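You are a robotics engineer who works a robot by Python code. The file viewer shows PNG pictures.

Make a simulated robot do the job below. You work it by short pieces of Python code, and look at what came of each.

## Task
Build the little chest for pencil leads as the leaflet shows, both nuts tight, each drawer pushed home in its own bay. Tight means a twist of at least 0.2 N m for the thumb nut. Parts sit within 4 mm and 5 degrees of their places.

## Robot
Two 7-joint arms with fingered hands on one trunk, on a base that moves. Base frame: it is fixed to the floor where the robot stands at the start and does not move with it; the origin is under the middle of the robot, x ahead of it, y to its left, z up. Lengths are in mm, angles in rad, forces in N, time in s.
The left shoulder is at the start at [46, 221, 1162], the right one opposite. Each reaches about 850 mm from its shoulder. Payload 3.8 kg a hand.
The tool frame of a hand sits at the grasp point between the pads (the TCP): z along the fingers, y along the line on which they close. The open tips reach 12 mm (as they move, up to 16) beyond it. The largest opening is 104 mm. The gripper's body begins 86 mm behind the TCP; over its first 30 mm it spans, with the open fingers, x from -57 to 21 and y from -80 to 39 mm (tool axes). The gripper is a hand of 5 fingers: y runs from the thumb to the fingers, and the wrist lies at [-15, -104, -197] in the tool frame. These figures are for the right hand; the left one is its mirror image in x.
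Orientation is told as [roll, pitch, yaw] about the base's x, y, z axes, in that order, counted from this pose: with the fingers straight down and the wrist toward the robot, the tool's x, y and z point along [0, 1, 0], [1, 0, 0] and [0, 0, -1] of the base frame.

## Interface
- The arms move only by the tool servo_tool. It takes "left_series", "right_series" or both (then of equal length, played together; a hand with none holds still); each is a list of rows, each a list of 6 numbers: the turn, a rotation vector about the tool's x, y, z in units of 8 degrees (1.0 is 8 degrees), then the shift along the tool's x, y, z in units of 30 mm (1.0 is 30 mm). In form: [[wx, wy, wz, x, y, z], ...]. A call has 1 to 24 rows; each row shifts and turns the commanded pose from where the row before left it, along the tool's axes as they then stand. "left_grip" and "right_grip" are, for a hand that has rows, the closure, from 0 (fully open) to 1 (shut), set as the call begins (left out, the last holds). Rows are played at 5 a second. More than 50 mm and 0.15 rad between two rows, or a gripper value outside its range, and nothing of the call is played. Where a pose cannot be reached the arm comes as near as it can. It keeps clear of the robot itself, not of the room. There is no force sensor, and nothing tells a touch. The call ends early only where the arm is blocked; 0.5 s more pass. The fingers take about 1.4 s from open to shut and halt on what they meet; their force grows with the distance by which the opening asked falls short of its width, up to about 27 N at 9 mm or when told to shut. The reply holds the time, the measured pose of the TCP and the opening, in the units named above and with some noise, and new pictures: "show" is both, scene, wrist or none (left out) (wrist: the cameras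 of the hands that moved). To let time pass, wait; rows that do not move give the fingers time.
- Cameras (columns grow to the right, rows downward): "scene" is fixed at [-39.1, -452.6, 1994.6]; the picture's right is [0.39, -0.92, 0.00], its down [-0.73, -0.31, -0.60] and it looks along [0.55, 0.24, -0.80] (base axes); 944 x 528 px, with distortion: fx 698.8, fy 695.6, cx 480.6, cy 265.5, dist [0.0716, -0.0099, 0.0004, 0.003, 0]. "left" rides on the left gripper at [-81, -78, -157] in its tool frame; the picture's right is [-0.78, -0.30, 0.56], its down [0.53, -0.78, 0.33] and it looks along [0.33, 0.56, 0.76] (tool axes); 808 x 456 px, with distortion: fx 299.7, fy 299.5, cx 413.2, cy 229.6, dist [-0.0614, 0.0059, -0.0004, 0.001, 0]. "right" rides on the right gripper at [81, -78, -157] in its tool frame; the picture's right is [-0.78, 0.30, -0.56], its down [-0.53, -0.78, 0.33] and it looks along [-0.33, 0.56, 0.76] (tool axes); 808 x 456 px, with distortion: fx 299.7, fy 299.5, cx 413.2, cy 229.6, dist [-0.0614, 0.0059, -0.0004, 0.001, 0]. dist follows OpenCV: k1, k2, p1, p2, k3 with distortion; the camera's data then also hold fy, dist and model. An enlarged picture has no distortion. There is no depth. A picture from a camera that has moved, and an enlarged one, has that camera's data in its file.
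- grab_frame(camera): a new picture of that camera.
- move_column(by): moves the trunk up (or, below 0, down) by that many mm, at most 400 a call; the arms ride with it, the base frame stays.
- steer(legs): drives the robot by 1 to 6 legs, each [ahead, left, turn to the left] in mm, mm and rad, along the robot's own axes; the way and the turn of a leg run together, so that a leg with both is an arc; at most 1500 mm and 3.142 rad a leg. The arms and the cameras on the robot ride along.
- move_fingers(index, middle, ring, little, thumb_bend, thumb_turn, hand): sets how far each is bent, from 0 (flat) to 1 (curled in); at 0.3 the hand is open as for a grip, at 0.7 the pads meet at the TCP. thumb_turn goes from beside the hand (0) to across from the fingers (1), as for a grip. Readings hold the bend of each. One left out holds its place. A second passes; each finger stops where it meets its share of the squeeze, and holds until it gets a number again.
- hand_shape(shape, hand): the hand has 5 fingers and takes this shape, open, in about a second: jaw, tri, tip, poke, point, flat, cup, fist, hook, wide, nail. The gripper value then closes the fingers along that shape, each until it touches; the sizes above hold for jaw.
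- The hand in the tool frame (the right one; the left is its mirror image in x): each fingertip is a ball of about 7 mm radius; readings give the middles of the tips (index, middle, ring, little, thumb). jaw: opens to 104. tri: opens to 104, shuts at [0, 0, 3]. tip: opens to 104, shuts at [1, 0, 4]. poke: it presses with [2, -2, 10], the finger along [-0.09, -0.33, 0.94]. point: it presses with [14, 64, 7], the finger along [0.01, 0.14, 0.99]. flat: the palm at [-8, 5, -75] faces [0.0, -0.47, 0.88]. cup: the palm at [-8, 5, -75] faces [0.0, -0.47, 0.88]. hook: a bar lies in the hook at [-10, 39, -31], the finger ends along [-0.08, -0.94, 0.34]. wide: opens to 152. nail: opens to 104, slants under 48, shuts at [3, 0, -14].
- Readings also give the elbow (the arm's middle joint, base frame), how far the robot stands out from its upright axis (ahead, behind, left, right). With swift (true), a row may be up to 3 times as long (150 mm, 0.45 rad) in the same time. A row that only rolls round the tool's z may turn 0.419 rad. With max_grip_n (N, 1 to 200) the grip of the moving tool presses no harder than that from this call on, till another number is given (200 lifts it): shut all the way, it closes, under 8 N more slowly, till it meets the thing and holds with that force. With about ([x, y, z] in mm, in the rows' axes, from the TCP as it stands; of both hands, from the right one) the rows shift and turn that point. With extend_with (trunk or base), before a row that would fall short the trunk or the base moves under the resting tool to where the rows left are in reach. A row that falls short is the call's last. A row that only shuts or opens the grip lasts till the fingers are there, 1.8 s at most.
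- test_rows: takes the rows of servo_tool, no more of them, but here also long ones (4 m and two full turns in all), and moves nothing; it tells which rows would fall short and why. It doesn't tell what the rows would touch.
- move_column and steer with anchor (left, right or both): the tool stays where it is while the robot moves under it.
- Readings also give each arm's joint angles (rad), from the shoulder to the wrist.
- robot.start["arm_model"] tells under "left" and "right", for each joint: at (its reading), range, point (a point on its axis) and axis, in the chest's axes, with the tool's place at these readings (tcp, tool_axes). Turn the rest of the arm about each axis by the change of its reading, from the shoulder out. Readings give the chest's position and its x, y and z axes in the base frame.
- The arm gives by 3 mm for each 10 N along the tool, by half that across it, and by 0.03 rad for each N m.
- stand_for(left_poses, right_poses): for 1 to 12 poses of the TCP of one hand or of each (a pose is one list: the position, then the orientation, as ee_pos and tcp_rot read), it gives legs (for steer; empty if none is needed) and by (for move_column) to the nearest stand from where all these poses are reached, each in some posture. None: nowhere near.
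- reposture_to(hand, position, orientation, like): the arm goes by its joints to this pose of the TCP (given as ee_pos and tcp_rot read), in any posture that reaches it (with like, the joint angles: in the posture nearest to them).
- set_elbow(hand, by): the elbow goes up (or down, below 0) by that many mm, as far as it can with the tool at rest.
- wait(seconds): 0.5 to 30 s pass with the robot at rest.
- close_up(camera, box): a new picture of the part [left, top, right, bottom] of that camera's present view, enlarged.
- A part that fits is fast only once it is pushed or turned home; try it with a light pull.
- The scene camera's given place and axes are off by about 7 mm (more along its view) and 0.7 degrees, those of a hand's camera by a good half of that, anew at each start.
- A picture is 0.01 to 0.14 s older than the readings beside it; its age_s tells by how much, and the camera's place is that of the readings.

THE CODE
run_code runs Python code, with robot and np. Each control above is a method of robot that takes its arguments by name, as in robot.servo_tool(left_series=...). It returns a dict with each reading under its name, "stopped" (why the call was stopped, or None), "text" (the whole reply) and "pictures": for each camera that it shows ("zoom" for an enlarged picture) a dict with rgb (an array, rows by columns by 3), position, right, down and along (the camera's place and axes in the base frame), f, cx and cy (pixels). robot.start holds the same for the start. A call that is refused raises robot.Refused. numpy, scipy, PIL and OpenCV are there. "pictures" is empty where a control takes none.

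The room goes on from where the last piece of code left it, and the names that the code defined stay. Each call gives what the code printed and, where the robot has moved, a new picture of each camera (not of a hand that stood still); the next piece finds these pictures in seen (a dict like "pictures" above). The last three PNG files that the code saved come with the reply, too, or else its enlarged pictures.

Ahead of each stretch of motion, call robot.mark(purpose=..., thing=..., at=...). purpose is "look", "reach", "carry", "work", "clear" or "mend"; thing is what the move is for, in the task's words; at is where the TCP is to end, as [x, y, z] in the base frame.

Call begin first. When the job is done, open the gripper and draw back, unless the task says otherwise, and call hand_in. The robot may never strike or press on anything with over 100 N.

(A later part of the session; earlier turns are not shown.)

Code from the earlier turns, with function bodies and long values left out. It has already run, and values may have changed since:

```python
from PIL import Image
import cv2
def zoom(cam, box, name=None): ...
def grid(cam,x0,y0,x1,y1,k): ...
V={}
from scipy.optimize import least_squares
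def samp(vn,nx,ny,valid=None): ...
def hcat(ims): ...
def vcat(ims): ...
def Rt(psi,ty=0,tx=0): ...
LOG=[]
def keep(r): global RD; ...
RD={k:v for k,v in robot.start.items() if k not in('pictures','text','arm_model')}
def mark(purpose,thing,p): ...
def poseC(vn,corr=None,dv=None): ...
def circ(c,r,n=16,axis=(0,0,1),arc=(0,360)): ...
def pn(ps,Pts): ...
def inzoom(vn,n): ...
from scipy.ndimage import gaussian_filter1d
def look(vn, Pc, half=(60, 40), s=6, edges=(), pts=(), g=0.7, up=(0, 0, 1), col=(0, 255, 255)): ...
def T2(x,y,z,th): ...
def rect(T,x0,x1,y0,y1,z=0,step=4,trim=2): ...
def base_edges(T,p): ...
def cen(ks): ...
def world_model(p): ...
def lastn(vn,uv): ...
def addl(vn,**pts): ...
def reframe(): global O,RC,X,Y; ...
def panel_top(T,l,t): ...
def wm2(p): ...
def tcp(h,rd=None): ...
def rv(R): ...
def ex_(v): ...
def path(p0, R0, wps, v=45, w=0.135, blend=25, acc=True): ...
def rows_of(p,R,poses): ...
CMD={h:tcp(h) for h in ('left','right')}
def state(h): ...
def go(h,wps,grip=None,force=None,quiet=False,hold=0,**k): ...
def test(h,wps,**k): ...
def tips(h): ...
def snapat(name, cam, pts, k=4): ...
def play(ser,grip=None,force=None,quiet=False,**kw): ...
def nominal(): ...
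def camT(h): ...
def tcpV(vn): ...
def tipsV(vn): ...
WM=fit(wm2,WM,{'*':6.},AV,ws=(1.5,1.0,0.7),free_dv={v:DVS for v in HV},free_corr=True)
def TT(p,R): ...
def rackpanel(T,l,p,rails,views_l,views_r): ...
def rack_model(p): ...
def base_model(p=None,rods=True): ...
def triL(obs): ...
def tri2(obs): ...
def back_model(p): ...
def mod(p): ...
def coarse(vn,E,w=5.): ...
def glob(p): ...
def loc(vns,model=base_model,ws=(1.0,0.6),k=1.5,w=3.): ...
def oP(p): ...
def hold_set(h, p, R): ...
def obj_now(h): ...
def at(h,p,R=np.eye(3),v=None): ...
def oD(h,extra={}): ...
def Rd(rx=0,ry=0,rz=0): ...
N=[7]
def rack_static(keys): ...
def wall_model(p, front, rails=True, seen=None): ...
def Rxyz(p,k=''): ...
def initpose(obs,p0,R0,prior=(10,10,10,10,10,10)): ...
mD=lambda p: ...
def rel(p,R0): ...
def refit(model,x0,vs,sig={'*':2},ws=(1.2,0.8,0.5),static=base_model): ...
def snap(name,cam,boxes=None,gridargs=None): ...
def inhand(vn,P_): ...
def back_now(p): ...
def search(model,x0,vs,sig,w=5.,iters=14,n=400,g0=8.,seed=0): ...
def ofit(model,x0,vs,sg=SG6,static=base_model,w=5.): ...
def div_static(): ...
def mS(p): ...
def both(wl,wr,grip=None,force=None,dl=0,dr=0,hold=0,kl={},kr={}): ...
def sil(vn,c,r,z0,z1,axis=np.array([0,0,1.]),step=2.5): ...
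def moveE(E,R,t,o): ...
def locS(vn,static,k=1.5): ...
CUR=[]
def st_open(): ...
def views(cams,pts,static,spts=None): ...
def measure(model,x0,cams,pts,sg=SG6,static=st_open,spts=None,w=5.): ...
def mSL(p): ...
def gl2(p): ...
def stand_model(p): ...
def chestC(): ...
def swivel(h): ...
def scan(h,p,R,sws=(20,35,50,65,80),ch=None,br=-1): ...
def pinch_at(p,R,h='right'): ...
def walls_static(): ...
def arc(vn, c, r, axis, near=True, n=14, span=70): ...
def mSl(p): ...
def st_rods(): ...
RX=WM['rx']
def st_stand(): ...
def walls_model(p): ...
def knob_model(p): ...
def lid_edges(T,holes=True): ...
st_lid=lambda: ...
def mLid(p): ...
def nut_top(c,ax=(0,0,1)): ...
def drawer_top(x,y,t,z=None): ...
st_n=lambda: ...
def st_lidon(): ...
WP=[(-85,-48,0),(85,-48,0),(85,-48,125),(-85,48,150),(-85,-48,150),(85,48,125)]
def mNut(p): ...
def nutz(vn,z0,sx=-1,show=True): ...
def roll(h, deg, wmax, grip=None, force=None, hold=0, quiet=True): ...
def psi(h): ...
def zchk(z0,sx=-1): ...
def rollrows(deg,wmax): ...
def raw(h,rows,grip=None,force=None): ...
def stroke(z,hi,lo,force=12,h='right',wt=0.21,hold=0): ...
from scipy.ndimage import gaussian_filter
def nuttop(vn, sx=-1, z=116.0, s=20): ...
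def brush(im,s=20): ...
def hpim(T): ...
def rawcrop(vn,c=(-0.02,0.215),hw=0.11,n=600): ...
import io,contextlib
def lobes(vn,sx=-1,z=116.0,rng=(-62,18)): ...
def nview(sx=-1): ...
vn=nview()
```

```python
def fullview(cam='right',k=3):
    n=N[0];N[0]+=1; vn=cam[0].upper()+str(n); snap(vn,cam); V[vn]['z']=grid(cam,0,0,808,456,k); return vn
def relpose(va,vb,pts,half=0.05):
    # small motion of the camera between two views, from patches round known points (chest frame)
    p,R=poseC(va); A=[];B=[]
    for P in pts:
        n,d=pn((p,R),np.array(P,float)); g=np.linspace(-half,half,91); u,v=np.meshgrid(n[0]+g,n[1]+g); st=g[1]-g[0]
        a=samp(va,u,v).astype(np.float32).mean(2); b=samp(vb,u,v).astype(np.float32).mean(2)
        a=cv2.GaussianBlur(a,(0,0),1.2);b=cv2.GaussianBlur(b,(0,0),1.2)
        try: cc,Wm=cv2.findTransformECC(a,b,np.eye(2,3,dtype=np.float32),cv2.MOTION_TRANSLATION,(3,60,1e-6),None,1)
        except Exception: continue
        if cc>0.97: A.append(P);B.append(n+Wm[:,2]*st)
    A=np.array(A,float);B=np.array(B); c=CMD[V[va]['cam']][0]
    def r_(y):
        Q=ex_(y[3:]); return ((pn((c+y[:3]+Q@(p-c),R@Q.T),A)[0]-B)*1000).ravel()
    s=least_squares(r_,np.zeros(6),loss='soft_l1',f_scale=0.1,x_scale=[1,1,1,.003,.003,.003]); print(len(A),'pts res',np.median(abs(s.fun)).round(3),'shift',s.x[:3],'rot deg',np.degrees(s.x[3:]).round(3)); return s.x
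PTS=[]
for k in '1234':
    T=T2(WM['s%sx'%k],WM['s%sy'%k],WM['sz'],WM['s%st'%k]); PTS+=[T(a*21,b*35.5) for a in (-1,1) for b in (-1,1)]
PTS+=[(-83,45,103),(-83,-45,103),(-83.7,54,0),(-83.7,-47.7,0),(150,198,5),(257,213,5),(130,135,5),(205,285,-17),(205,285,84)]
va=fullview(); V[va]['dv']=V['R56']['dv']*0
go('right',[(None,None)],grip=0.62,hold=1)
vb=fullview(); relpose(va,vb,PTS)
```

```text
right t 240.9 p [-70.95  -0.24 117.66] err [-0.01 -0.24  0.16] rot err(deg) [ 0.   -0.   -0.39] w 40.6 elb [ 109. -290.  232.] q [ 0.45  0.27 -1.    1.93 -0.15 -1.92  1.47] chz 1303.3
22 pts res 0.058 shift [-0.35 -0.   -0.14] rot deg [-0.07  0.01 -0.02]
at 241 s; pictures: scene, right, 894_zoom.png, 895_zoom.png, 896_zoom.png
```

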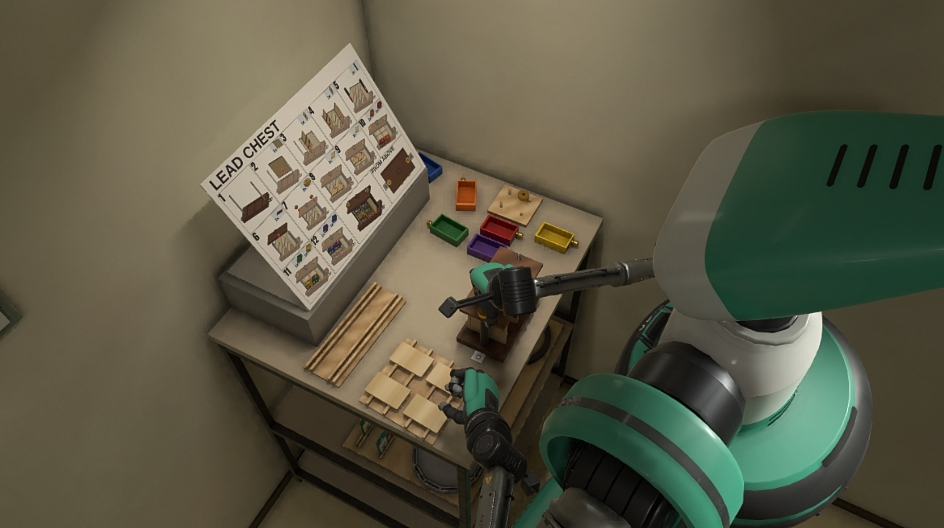

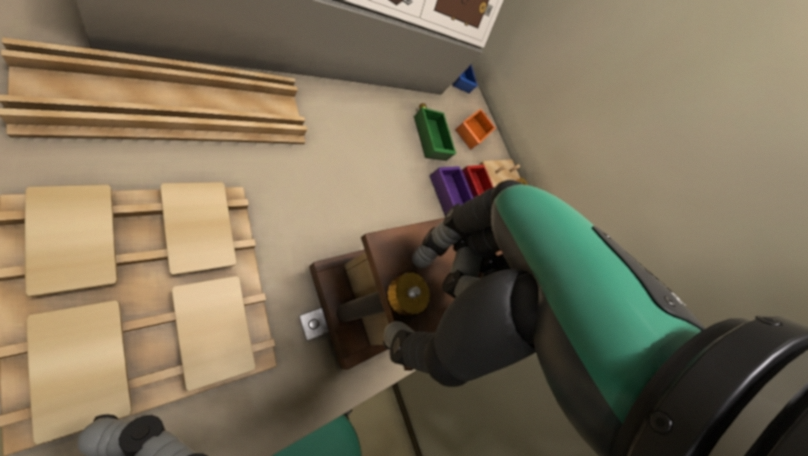

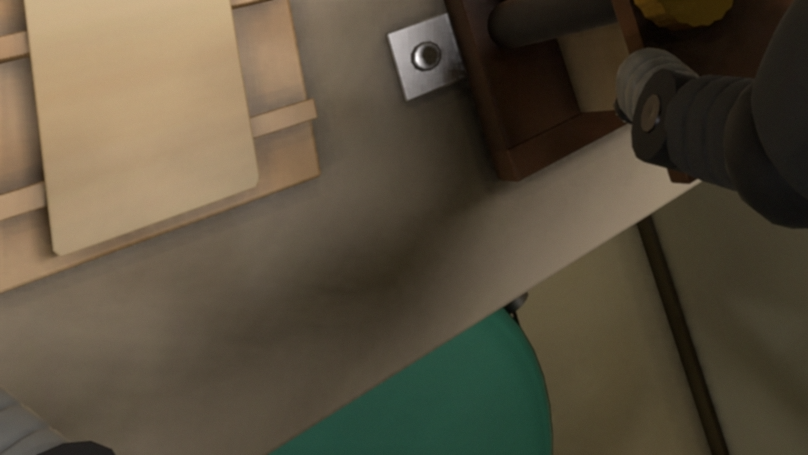

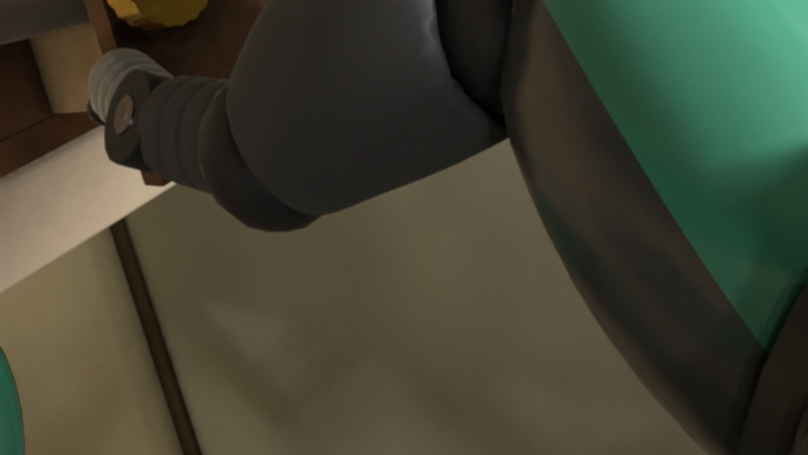

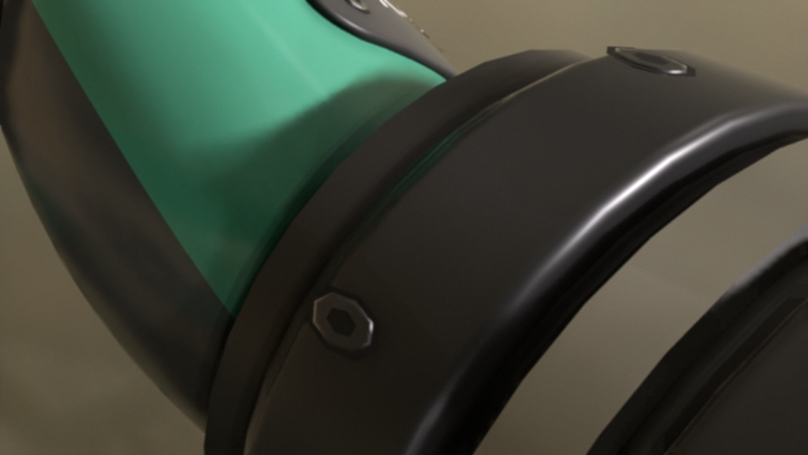

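```python
h='right'
def lobes2(vn):
    # knurl phase in the hand camera, from the rim's right side; returns phase in chest axes
    p,R=poseC(vn); u,v=np.meshgrid(-0.02+np.linspace(-.11,.11,600),0.215+np.linspace(-.11,.11,600)); im=samp(vn,u,v).astype(float)
    f=gaussian_filter((im[...,1]-im[...,2])/(im.sum(2)+1),1.5); rows=np.arange(225,440,2); pts=[]
    for r in rows:
        a=f[r,400:560]; k=np.argmin(gaussian_filter1d(a,1.5,order=1)[8:-8])+8; hi=a[max(k-14,0):k-6].mean(); lo=a[k+6:k+14].mean()
        x=400+k-6+np.clip((a[k-6:k+7]-lo)/(hi-lo),0,1).sum(); d=np.array([-0.13+x*0.22/599,0.105+r*0.22/599,1])@R; pts.append(p+d*(116-p[2])/d[2])
    P=np.array(pts)[:,:2]; c=least_squares(lambda c:np.linalg.norm(P-c,axis=1)-12.74,CMD['right'][0][:2]).x
    th=np.arctan2(*(P-c).T[::-1]); re=np.linalg.norm(P-c,axis=1)
    A=np.c_[np.ones_like(th),np.cos(th),np.sin(th),np.cos(20*th),np.sin(20*th)]; k=np.linalg.lstsq(A,re,rcond=None)[0]
    ph=np.degrees(np.arctan2(k[4],k[3]))/20; print(vn,'amp %.2f sd %.2f phase %.1f  rel. to hand %.1f'%(np.hypot(k[3],k[4]),np.std(A@k-re),ph,(ph-np.degrees(np.arctan2(V[vn]['cmd']['right'][1][1,1],V[vn]['cmd']['right'][1][0,1])))%18)); return ph
for v in ('R53','R54','R55','R56',va,vb): lobes2(v)
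rows=rollrows(-(170-45),0.27); rows[0][5]=0.3/30
raw(h,rows); raw(h,[[0]*6],1,27); state(h)
v0=nview(); lobes2(v0)
roll(h,27,0.12,hold=1,quiet=False); v1=nview(); lobes2(v1); print(tips(h)[[0,4]])
hcat([rawcrop(v) for v in (v0,v1)]).save('/tmp/a.png')
```

```text
R53 amp 0.18 sd 0.05 phase -3.5  rel. to hand 14.5
R54 amp 0.18 sd 0.04 phase -1.8  rel. to hand 0.2
R55 amp 0.18 sd 0.03 phase 4.7  rel. to hand 0.7
R56 amp 0.17 sd 0.06 phase -6.0  rel. to hand 3.0
R57 amp 0.19 sd 0.13 phase -5.5  rel. to hand 3.5
R58 amp 0.19 sd 0.07 phase -5.5  rel. to hand 3.5
right t 245.4 p [-71.19   0.34 118.76] err [-0.25  0.34  1.56] rot err(deg) [ 0.17 -0.03 -0.43] w 15.1 elb [ 230. -269.  327.] q [ 0.81  0.7  -1.11  1.77  1.43 -1.1  -0.78] chz 1302.8
R59 amp 0.20 sd 0.07 phase -5.5  rel. to hand 4.5
right t 247.0 p [-71.3    0.43 118.86] err [-0.36  0.43  1.66] rot err(deg) [-0.06  0.11 -0.07] w 14.3 elb [ 244. -295.  320.] q [ 0.72  0.77 -1.09  1.95  1.04 -0.97 -0.14] chz 1302.8
R60 amp 0.18 sd 0.05 phase -8.4  rel. to hand 10.6
[[  0.9  14.6   4.3]
 [ -2.2 -17.8   2.7]]
at 247 s; pictures: scene, right, a.png
```

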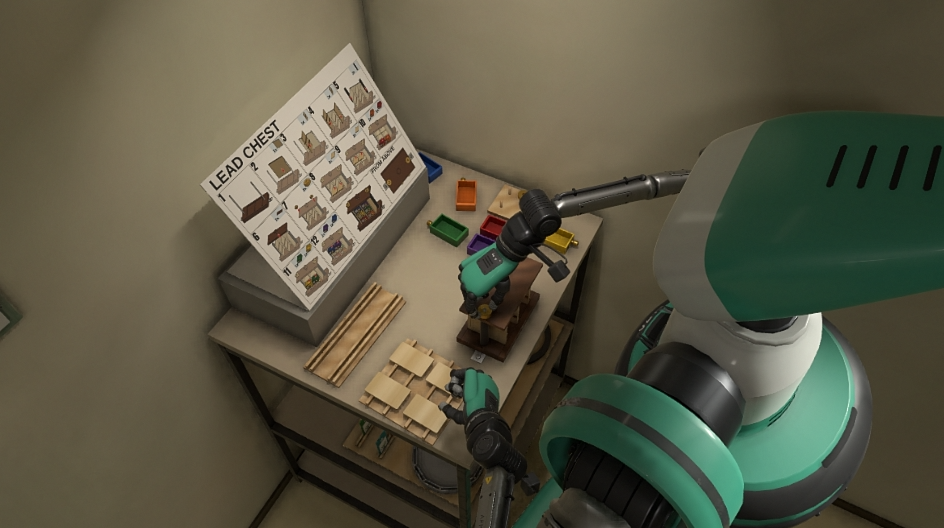

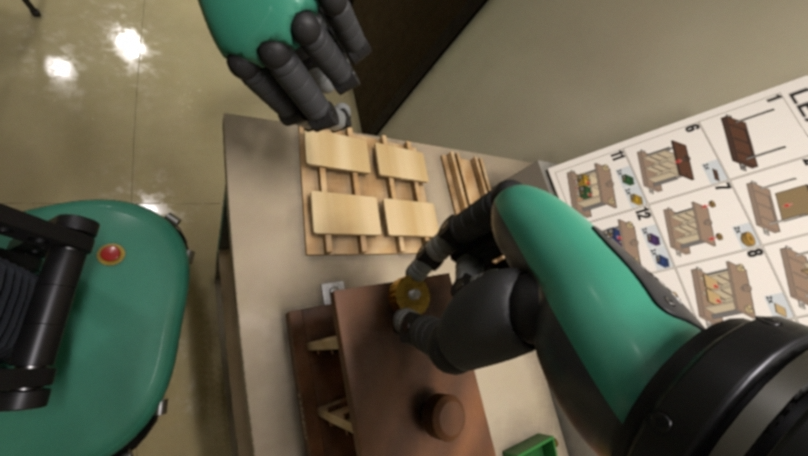

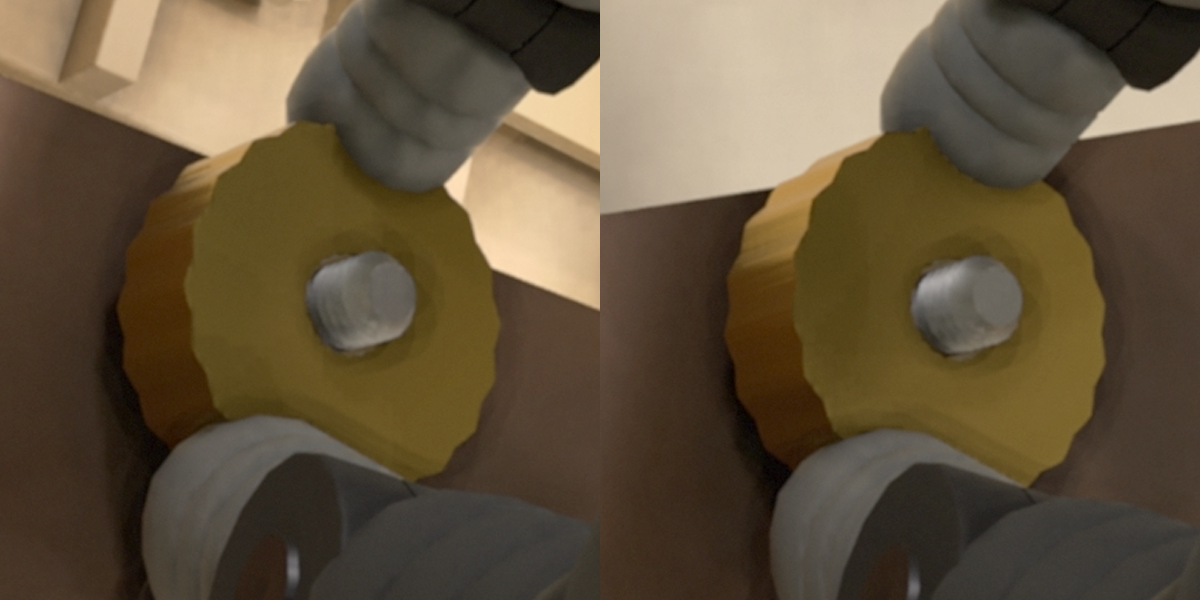

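```python
roll(h,10,0.1,hold=1,quiet=False); v2=nview(); lobes2(v2); print(tips(h)[[0,4]])
hcat([rawcrop(v) for v in (v1,v2)]).save('/tmp/a.png')
```

```text
right t 247.9 p [-70.84   0.97 118.96] err [0.1  0.97 1.76] rot err(deg) [ 0.3   0.35 -0.21] w 14.4 elb [ 240. -303.  316.] q [ 0.69  0.78 -1.09  2.01  0.86 -0.97  0.13] chz 1302.5
R61 amp 0.18 sd 0.04 phase -3.7  rel. to hand 7.3
[[  0.9  14.6   4.3]
 [ -0.4 -18.6   1.9]]
at 248 s; pictures: scene, right, a.png
```

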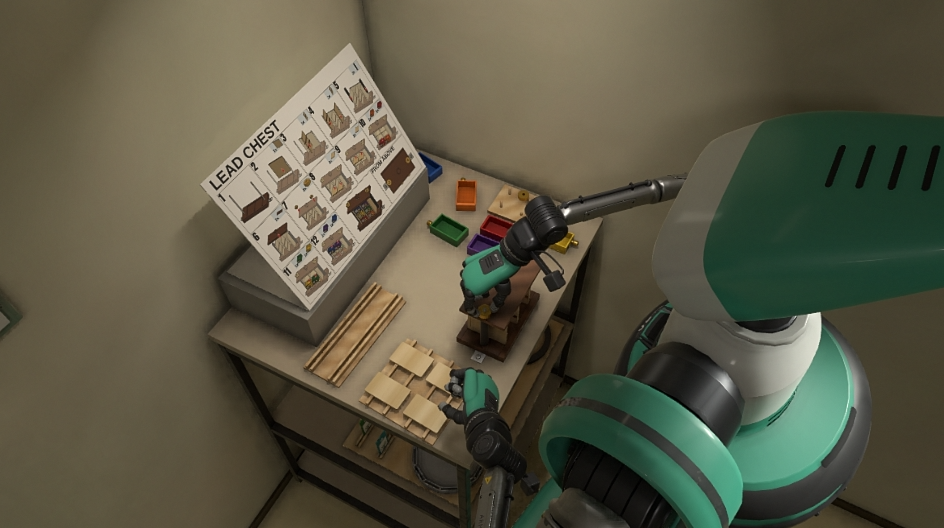

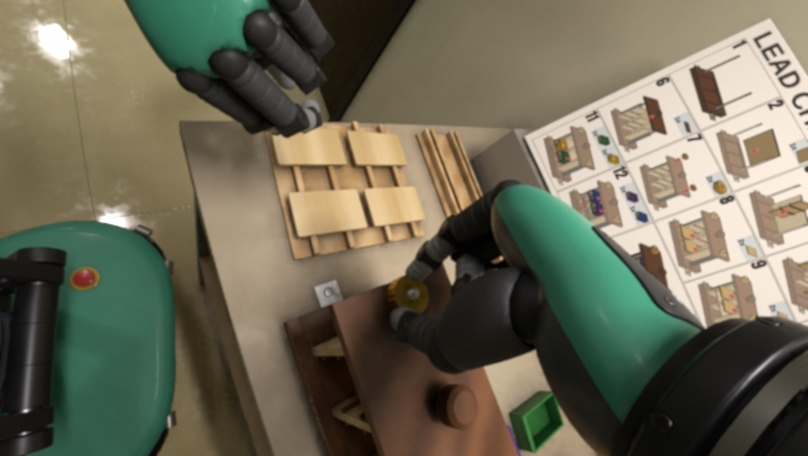

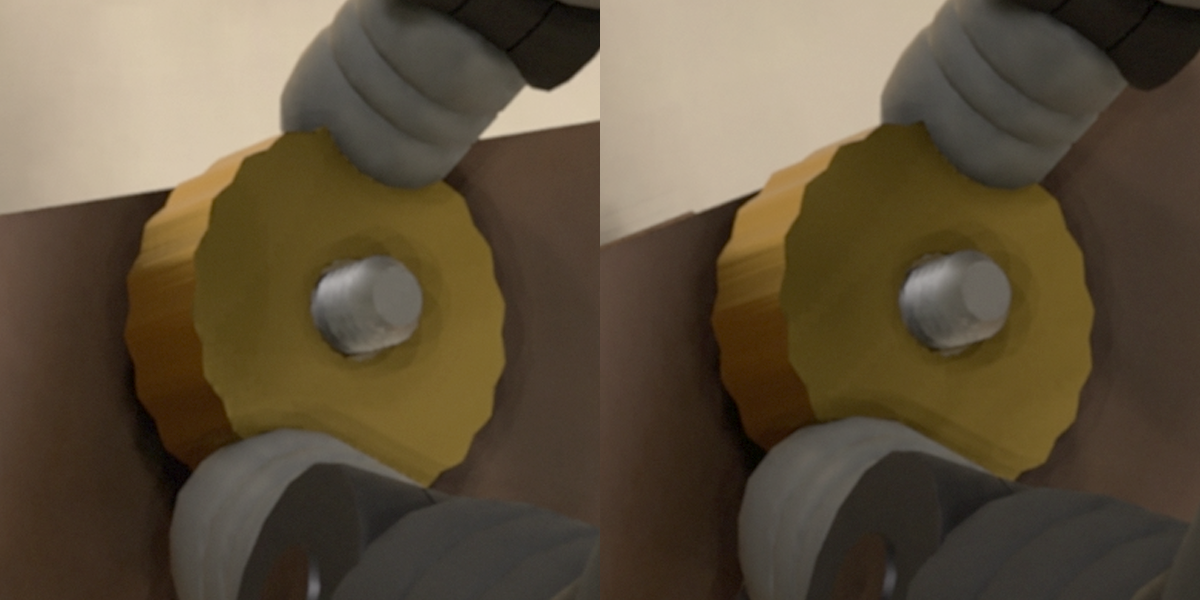

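```python
roll(h,27,0.12,hold=1,quiet=False); v3=nview(); lobes2(v3); print(tips(h)[[0,4]])
a=zchk(115.9)
vcat([hcat([rawcrop(v) for v in (v2,v3)]),Image.open('/tmp/a.png')]).save('/tmp/a.png')
```

```text
right t 249.4 p [-71.14   0.95 118.96] err [-0.2   0.95  1.76] rot err(deg) [-0.06 -0.02 -0.03] w 13.9 elb [ 223. -311.  289.] q [ 0.57  0.7  -1.05  2.1   0.42 -1.2   0.7 ] chz 1302.5
R62 amp 0.19 sd 0.02 phase -4.7  rel. to hand 15.3
[[  1.8  15.6   3.9]
 [ -2.7 -17.7   3.8]]
search score 0.264  shift [ 0.68  0.46 -0.95  0.04 -0.06  0.09]
{'L63': (394, 0.1)}
L63 dv [-0.74 -0.7   1.  ] [-1.34  0.88 -0.64] tcp [-241.33  -20.14   86.54] -cmd [-1.66 -1.24 -1.89] [ 0.07 -0.08  0.34]
search score 0.314  shift [ 0.29  0.12 -0.05]
{'L63': (85, 0.05)}
L63 {'x': -70.94, 'y': 0.25, 'z': 116.03, 'rx': -0.0, 'ry': -0.0, 'rz': 0.0}
at 249 s; pictures: scene, right, a.png
```

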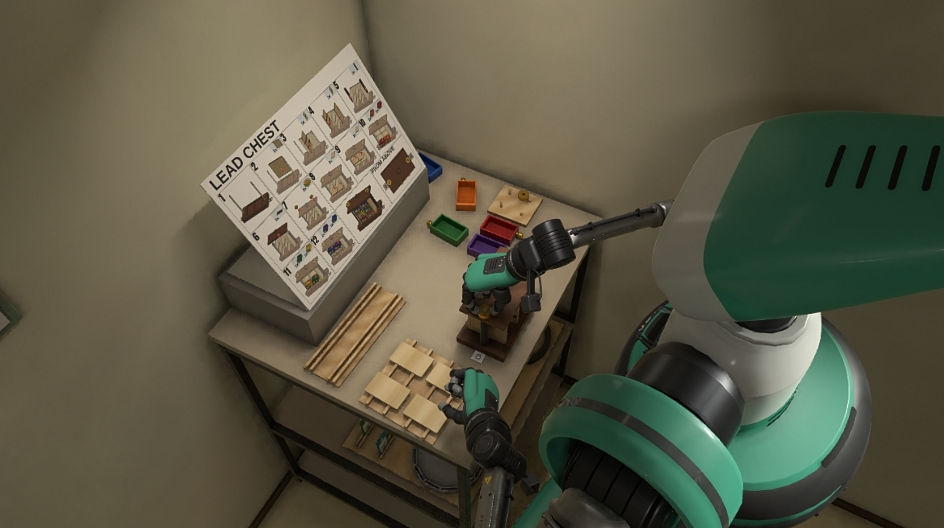

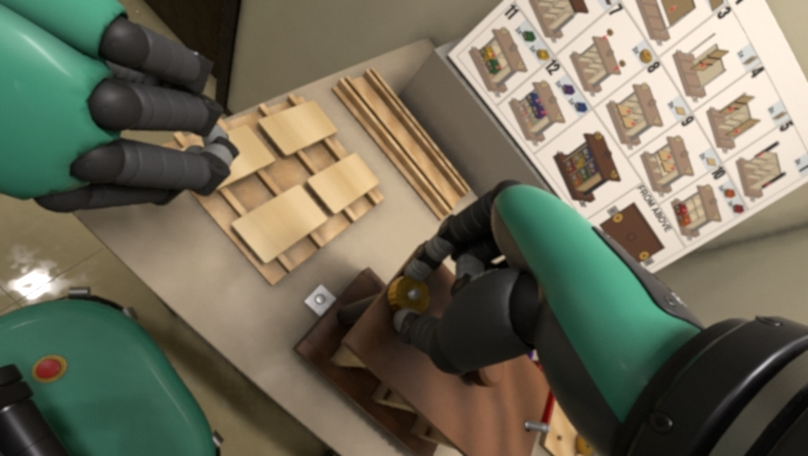

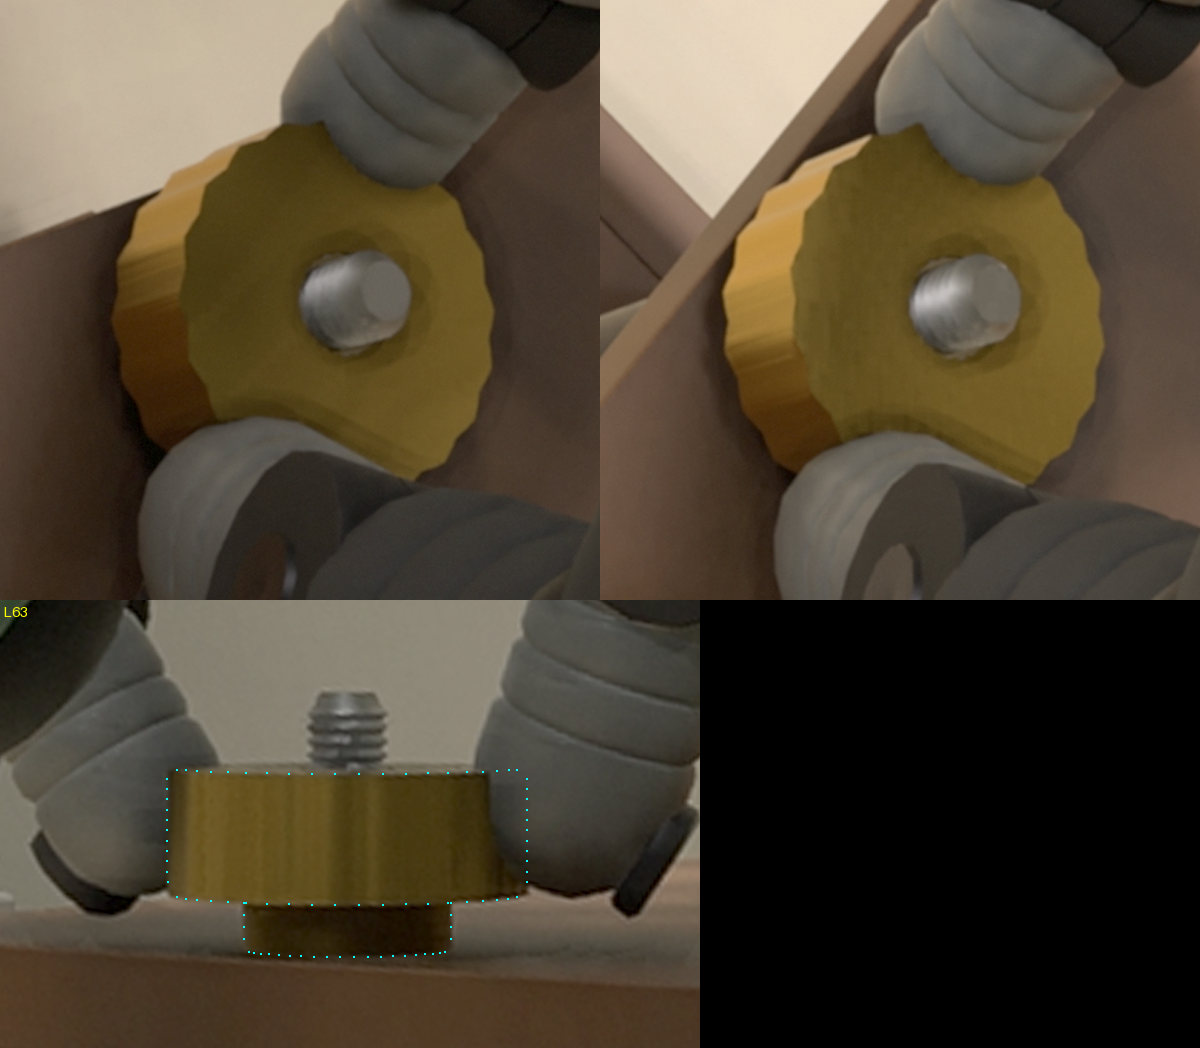

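```python
def rim(vn,cx,cy,z=116.):
    th=np.radians(np.arange(0,360,0.5)); rr=np.arange(11.3,14.2,0.02)
    P=np.stack([cx+np.cos(th)[:,None]*rr,cy+np.sin(th)[:,None]*rr,np.full((len(th),len(rr)),z)],-1); n,_=pn(poseC(vn),P.reshape(-1,3))
    im=samp(vn,n[:,0].reshape(len(th),-1),n[:,1].reshape(len(th),-1)).astype(float)
    g=np.linalg.norm(gaussian_filter1d(gaussian_filter1d(im,4,axis=1,order=1),1.2,axis=0),axis=2); return th,rr,g,im
def lobes3(vn,sx=-1,z=116.):
    p,R=poseC(vn); ps=np.degrees(np.arctan2(V[vn]['cmd']['right'][1][1,1],V[vn]['cmd']['right'][1][0,1]))
    old=list(CUR); CUR[:]=[vn]
    with contextlib.redirect_stdout(io.StringIO()): x=search(lambda p:[(circ((p['x'],p['y'],z),12.74,48),None)],dict(x=sx*RX,y=0),[vn],dict(x=1.5,y=1.5),4.)
    CUR[:]=old; c=np.array([x['x'],x['y']]); out=[]
    for it in range(2):
        th,rr,g,im=rim(vn,*c,z); w=np.exp(-((rr-12.74)/0.7)**2); re=rr[(g*w).argmax(1)]
        a=(np.degrees(th)-ps)%360; sides=[(a>252)&(a<322),(a>55)&(a<125)]; ok=sides[0]|sides[1]
        A=np.c_[np.ones_like(th),np.cos(th),np.sin(th),np.cos(20*th),np.sin(20*th)]
        s=least_squares(lambda k:np.r_[(A@k-re)[ok],(k[0]-12.74)*3],[12.74,0,0,0,0],loss='soft_l1',f_scale=0.05); k=s.x; c=c+k[1:3]
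    for m in sides:
        kk=least_squares(lambda k:(A@k-re)[m],k,loss='soft_l1',f_scale=0.05).x; out.append((round(np.hypot(kk[3],kk[4]),2),round(np.degrees(np.arctan2(kk[4],kk[3]))/20,1)))
    ph=np.degrees(np.arctan2(k[4],k[3]))/20; print(vn,'psi %.0f amp %.2f phase %.1f'%(ps,np.hypot(k[3],k[4]),ph),[(float(a),float(b)) for a,b in out]); return ph
for v in ('R53','R54','R55','R56','R58','R59','R60','R61','R62'): lobes3(v)
```

```text
R53 psi 90 amp 0.17 phase -3.5 [(0.17, -3.7), (0.16, -3.2)]
R54 psi 70 amp 0.16 phase -1.9 [(0.16, -2.2), (0.15, -1.3)]
R55 psi 58 amp 0.19 phase 4.7 [(0.19, 4.4), (0.18, 5.2)]
R56 psi 45 amp 0.18 phase -6.6 [(0.18, -6.6), (0.17, -6.3)]
R58 psi 45 amp 0.16 phase -6.3 [(0.15, -6.1), (0.16, -6.5)]
R59 psi 170 amp 0.20 phase -6.8 [(0.18, -6.6), (0.2, -6.9)]
R60 psi 143 amp 0.18 phase -8.1 [(0.18, -8.3), (0.18, -8.1)]
R61 psi 133 amp 0.19 phase -3.7 [(0.18, -3.7), (0.2, -3.8)]
R62 psi 106 amp 0.19 phase -4.1 [(0.18, -4.1), (0.19, -4.1)]
at 249 s; pictures: none, as the robot has not moved
```

```python
prev=-4.1; ims=[rawcrop(v3,n=400)]
for k in range(2):
    roll(h,14,0.13,hold=1); v=nview(); ph=lobes3(v); d=(prev-ph+2)%18-2; prev=ph; print('nut turned %.1f'%d,tips(h)[[0,4]].tolist(),RD['right_gripper_width'],np.degrees(rv(tcp(h)[1]@CMD[h][1].T))); ims.append(rawcrop(v,n=400))
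    if d<3: break
hcat(ims).save('/tmp/a.png')
```

```text
R64 psi 92 amp 0.18 phase 0.5 [(0.18, 0.4), (0.19, 0.8)]
nut turned 13.4 [[1.8, 15.6, 3.9], [-1.9, -17.6, 3.4]] 13.8 [-0.07  0.23  0.05]
R65 psi 78 amp 0.16 phase -6.8 [(0.07, -5.2), (0.2, -7.0)]
nut turned 7.4 [[2.4, 4.7, 1.4], [12.5, 12.2, -8.8]] 11.6 [ 0.59  0.28 -0.44]
at 253 s; pictures: scene, right, a.png
```

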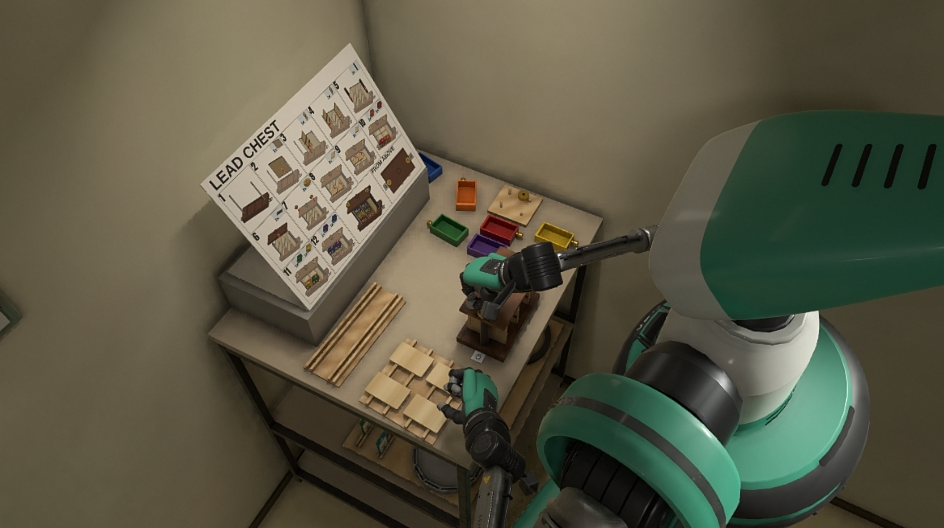

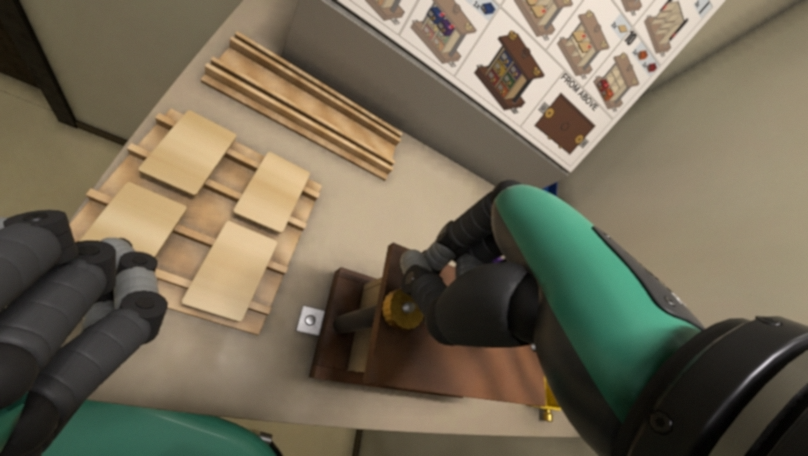

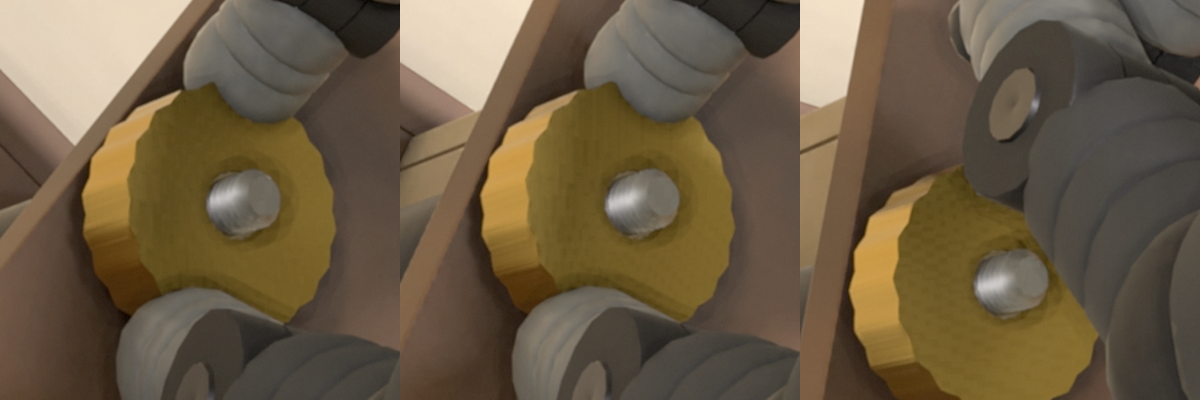

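```python
state('right'); state('left'); print(LOG[-1]['text']); print(LOG[-2]['robot x, y, heading'],LOG[-2]['chest position'])
vs=views(['left','right'],WP,st_lidon)
hcat([look(v,(-71,0,120),(45,35),7) for v in vs]).save('/tmp/a.png')
```

```text
right t 251.6 p [-72.46   9.27 122.06] err [-1.52  9.27  4.86] rot err(deg) [ 0.59  0.28 -0.44] w 11.6 elb [ 177. -298.  260.] q [ 0.52  0.52 -1.04  2.08  0.11 -1.55  1.12] chz 1303.3
left t 251.6 p [-238.74  -17.39   86.96] err [ 0.92  1.51 -1.47] rot err(deg) [ 0.02 -0.06  0.3 ] w 15.1 elb [-640. -271.  316.] q [-0.11  1.04 -0.83  2.3  -0.35 -0.56 -0.05] chz 1303.3
t: 251.6
left_ee_pos: [431.6, -200.6, 904.2]
left_tcp_rot: [0.873, -0.001, -0.07]
left_gripper_width: 15.1
left_shape: tri
left_bend: [0.63, 0.63, 0.95, 0.96, 0.64, 1.0]
left_fingertips: [[-8.8, 15.1, 4.4], [8.8, 16.7, 3.7], [25.3, -7.3, -54.3], [35.8, -8.6, -61.0], [0.4, -15.8, 2.7]]
left_joint angles: [-0.11, 1.044, -0.829, 2.297, -0.349, -0.559, -0.054]
left_elbow: [12.1, -423.3, 1133.5]
right_ee_pos: [599.4, -186.4, 939.3]
right_tcp_rot: [0.007, -0.009, 1.279]
right_gripper_width: 11.6
right_shape: tip
right_bend: [0.71, 1.0, 1.0, 1.0, 0.79, 1.0]
right_fingertips: [[2.4, 4.7, 1.4], [-8.9, -2.2, -58.9], [-25.5, -4.1, -66.0], [-36.8, -4.7, -69.1], [12.5, 12.2, -8.8]]
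right_joint angles: [0.517, 0.52, -1.04, 2.079, 0.112, -1.548, 1.124]
right_elbow: [825.3, -511.1, 1076.8]
right joints allow a turn about the tool's z of: [0.698, -4.189]
trunk travel left (down, up): [-373.0, 83.0]
robot x, y, heading: [457.1, -565.1, 1.288]
stands out: [447.0, 355.0, 537.0, 409.0]
chest position: [446.8, -585.9, 1303.3]
chest axes: [[0.2775, 0.9605, -0.0221], [-0.9607, 0.2776, -0.0007], [0.0054, 0.0215, 0.9998]]
[457.0, -565.5, 1.288] [446.6, -588.9, 1302.5]
search score 0.266  shift [ 1.37 -0.56 -0.39  0.07 -0.06 -0.  ]
{'L66': (378, 0.1)}
L66 dv [-1.19  0.62  0.39] [-1.1   1.21  0.6 ] tcp [-241.68  -17.93   85.65] -cmd [-2.02  0.97 -2.78] [-0.07 -0.12  0.22]
search score 0.172 next 0.165 shift [-1.75  0.52 -0.32  0.01  0.02  0.16]
{'R66': (151, 0.1)}
R66 dv [ 1.51 -0.82  0.52] [-0.44 -0.85 -0.48] tcp [-69.39   7.72 123.11] -cmd [1.55 7.72 5.91] [ 0.57  0.17 -0.6 ]
at 256 s; pictures: a.png
```

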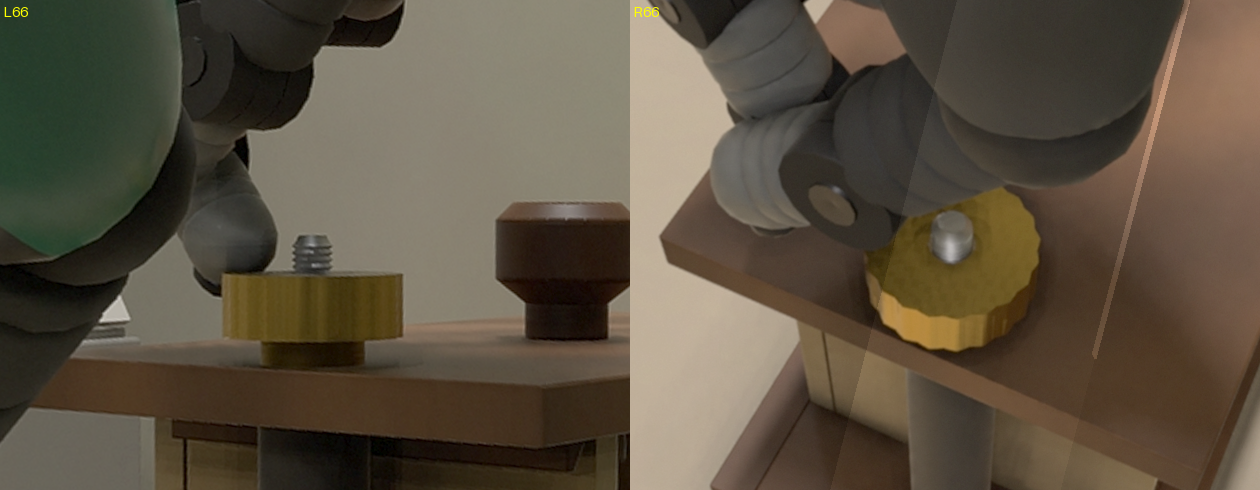

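```python
mark('mend','thumb nut',(-RX,2,140))
go('right',[((-RX,6,127),None,8),((-RX,2,140),None,10)],grip=0.55,force=12,hold=2)
print(tips('right')[[0,4]],RD['right_bend'])
vs=views(['left','right'],WP,st_lidon)
hcat([look(v,(-71,0,120),(45,35),7) for v in vs]).save('/tmp/a.png')
```

```text
right t 257.5 p [-70.84   2.37 141.96] err [0.1  0.37 1.96] rot err(deg) [-0.28  0.06 -0.27] w 46.7 elb [ 178. -293.  264.] q [ 0.54  0.52 -1.02  2.12  0.15 -1.61  1.1 ] chz 1303.7
[[ -0.6  30.3   4.3]
 [  0.1 -31.7   2.9]] [0.52, 0.93, 0.95, 0.96, 0.53, 1.0]
search score 0.262  shift [ 0.78  0.74 -1.22  0.01 -0.04  0.09]
{'L67': (388, 0.09)}
L67 dv [-0.81 -0.81  1.31] [-1.23  0.5  -0.75] tcp [-240.89  -19.84   86.41] -cmd [-1.23 -0.94 -2.02] [ 0.07 -0.12  0.2 ]
search score 0.184 next 0.180 shift [ 1.35  0.35 -0.41 -0.04  0.03  0.01]
{'R67': (141, 0.11)}
R67 dv [-1.22 -0.04  0.24] [-0.27 -0.38 -0.67] tcp [-71.81   1.64 141.67] -cmd [-0.87 -0.36  1.67] [-0.21  0.02 -0.31]
at 257 s; pictures: scene, right, a.png
```

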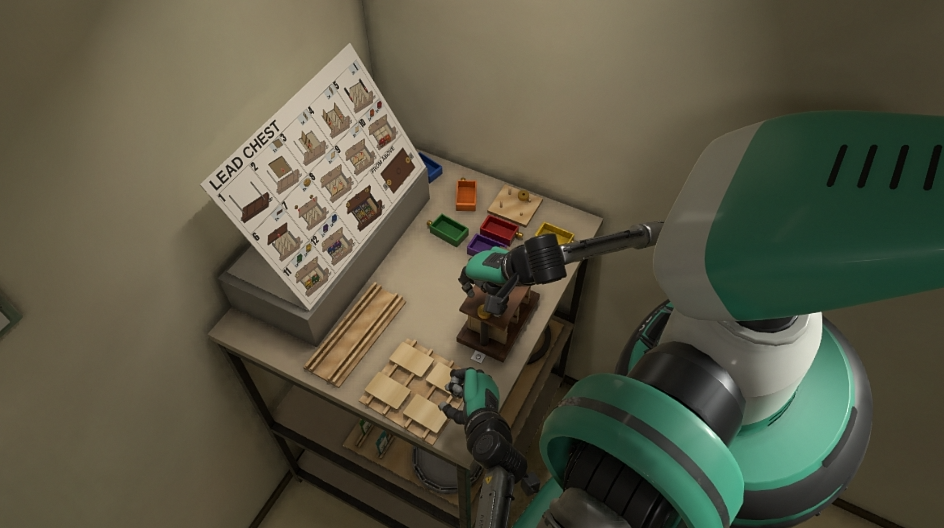

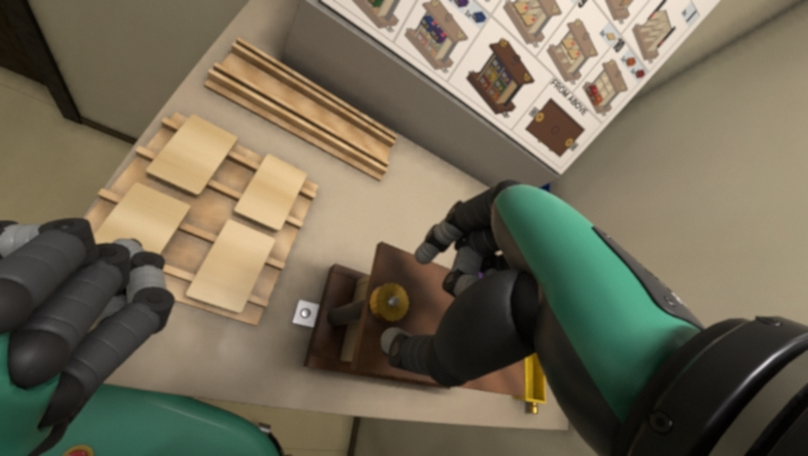

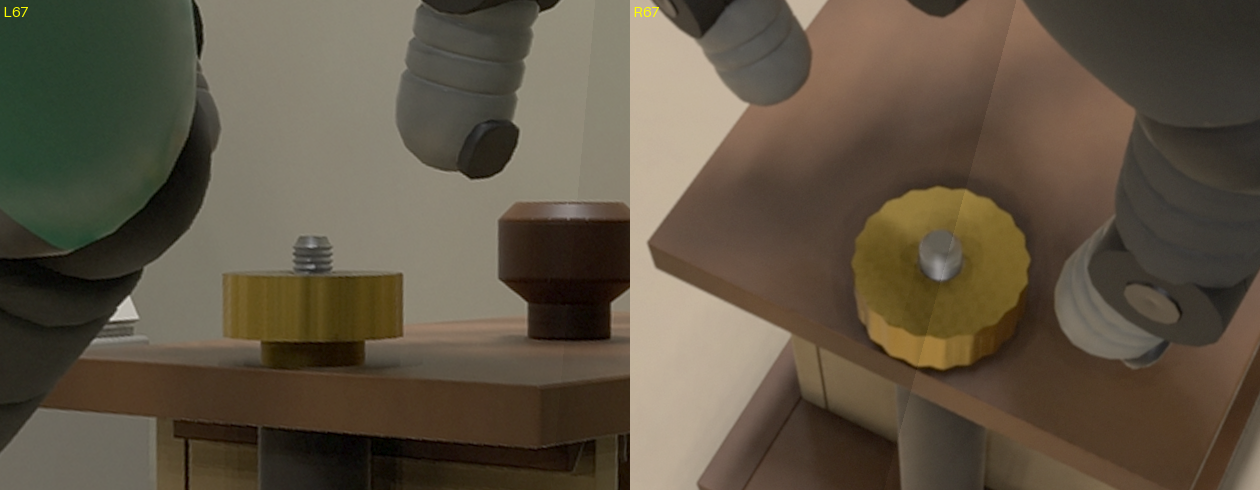

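```python
lobes3('R67')
mark('reach','thumb nut',(-RX,0,116))
keep(robot.hand_shape(shape='tri',hand='right'))
Rg=Rt(165); 
go('right',[(np.array((-RX,0,128))-Rg@[0,1,0],Rt(140)),(np.array((-RX,0,117.5))-Rg@[0,1,0],Rg,4)],grip=0.58,w=0.145,blend=3,hold=2)
print(tips('right'))
vs=views(['left','right'],WP,st_lidon)
hcat([look(v,(-71,0,115),(45,35),7) for v in vs]).save('/tmp/a.png')
```

```text
R67 psi 78 amp 0.17 phase -7.0 [(0.17, -7.3), (0.18, -6.7)]
right t 261.6 p [-70.41   0.6  119.76] err [-0.44  0.86  2.26] rot err(deg) [ 0.24 -0.   -0.36] w 44.4 elb [ 237. -275.  324.] q [ 0.79  0.72 -1.1   1.81  1.37 -1.06 -0.67] chz 1304.0
[[  8.5  28.9   4.3]
 [ -8.7  29.2   3.4]
 [-24.8  -7.  -54.8]
 [-35.9  -8.5 -62.4]
 [ -0.2 -29.7   3.2]]
search score 0.268  shift [ 0.63  0.79 -1.17  0.05 -0.03  0.03]
{'L68': (395, 0.1)}
L68 dv [-0.89 -0.62  1.3 ] [-1.53  0.55 -0.44] tcp [-240.93  -19.73   86.35] -cmd [-1.27 -0.83 -2.08] [ 0.06 -0.11  0.22]
search score 0.268  shift [-0.28  0.45 -0.73 -0.   -0.02  0.08]
{'R68': (82, 0.08)}
R68 dv [ 0.2  -0.45  0.58] [ 0.07  0.05 -0.51] tcp [-69.    -0.15 119.93] -cmd [0.97 0.11 2.43] [ 0.16  0.09 -0.39]
at 262 s; pictures: scene, right, a.png
```

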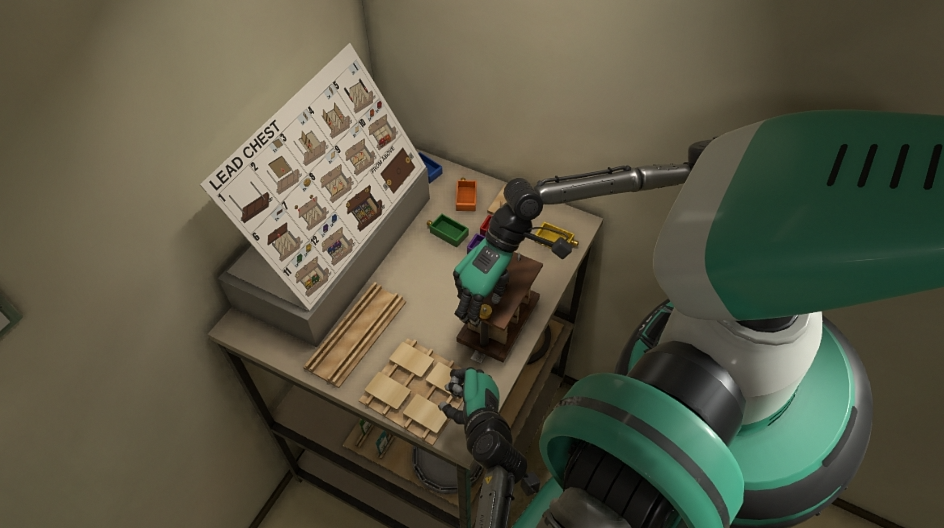

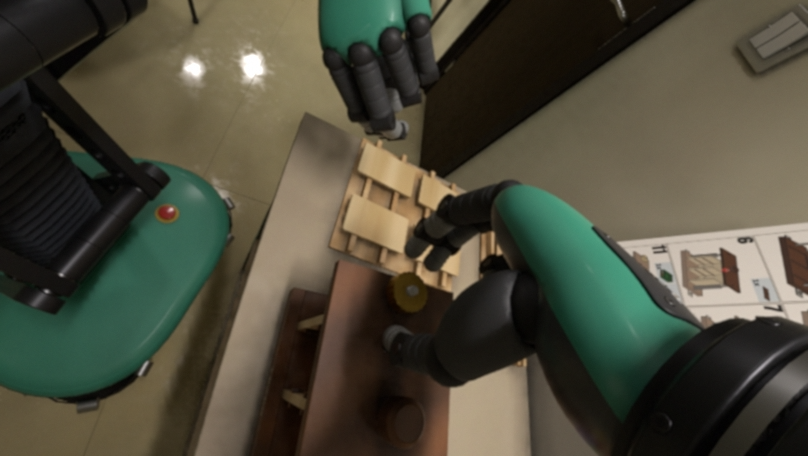

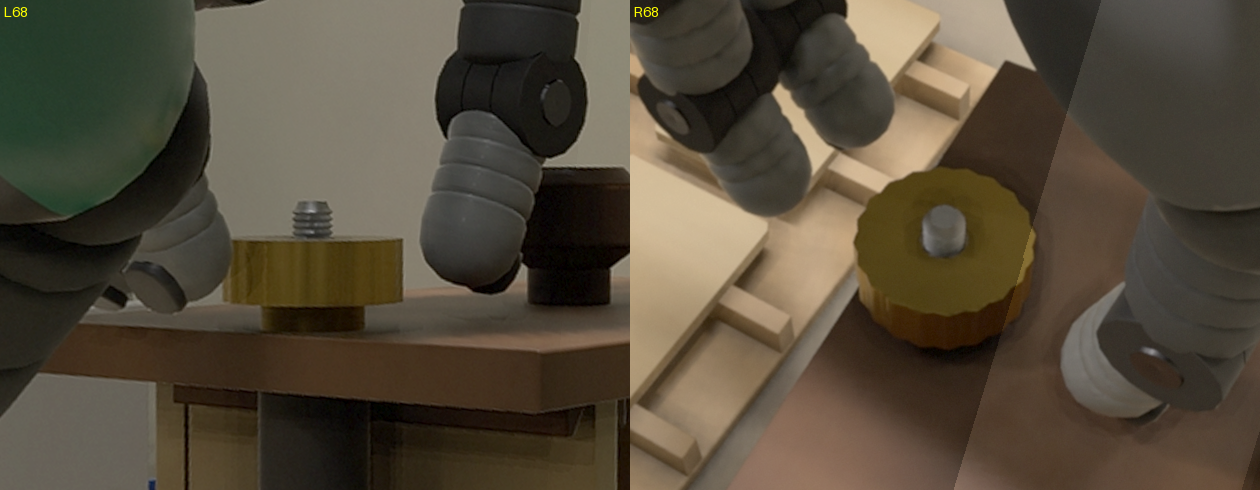

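```python
mark('work','thumb nut',(-RX,0,116.5))
c=CMD['right'][0]+[-0.5,0,-3.2]
go('right',[(c,None,2.5)],quiet=True)
raw('right',[[0]*6],1,20); state('right'); print(tips('right')[[0,1,4]])
v0=nview(); locS(v0,st_lidon); lobes3(v0)
vs=views(['left'],WP,st_lidon)
hcat([look(vs[0],(-71,0,115),(45,35),8),rawcrop(v0,hw=0.14)]).save('/tmp/a.png')
```

```text
right t 264.2 p [-70.67   0.08 116.26] err [-0.2   0.34  1.96] rot err(deg) [ 0.17 -0.05 -0.53] w 19.1 elb [ 234. -275.  324.] q [ 0.78  0.72 -1.1   1.8   1.36 -1.06 -0.67] chz 1304.0
[[  9.3  14.5   3.6]
 [ -8.   15.6   3.8]
 [  0.7 -16.8   3.2]]
search score 0.263  shift [ 0.33 -0.23 -0.5   0.04  0.02  0.03]
{'R69': (81, 0.09)}
R69 dv [-0.25  0.17  0.35] [ 0.15  0.31 -0.49] tcp [-70.18  -1.35 116.74] -cmd [ 0.29 -1.09  2.44] [ 0.13 -0.03 -0.48]
R69 psi 165 amp 0.19 phase -7.1 [(0.18, -7.0), (0.21, -7.1)]
search score 0.263  shift [ 0.48  1.43 -1.33  0.04 -0.05 -0.05]
{'L70': (398, 0.11)}
L70 dv [-0.94 -0.77  1.51] [-1.55  1.05 -0.49] tcp [-241.18  -19.91   86.53] -cmd [-1.51 -1.01 -1.9 ] [ 0.06 -0.09  0.21]
at 264 s; pictures: scene, right, a.png
```

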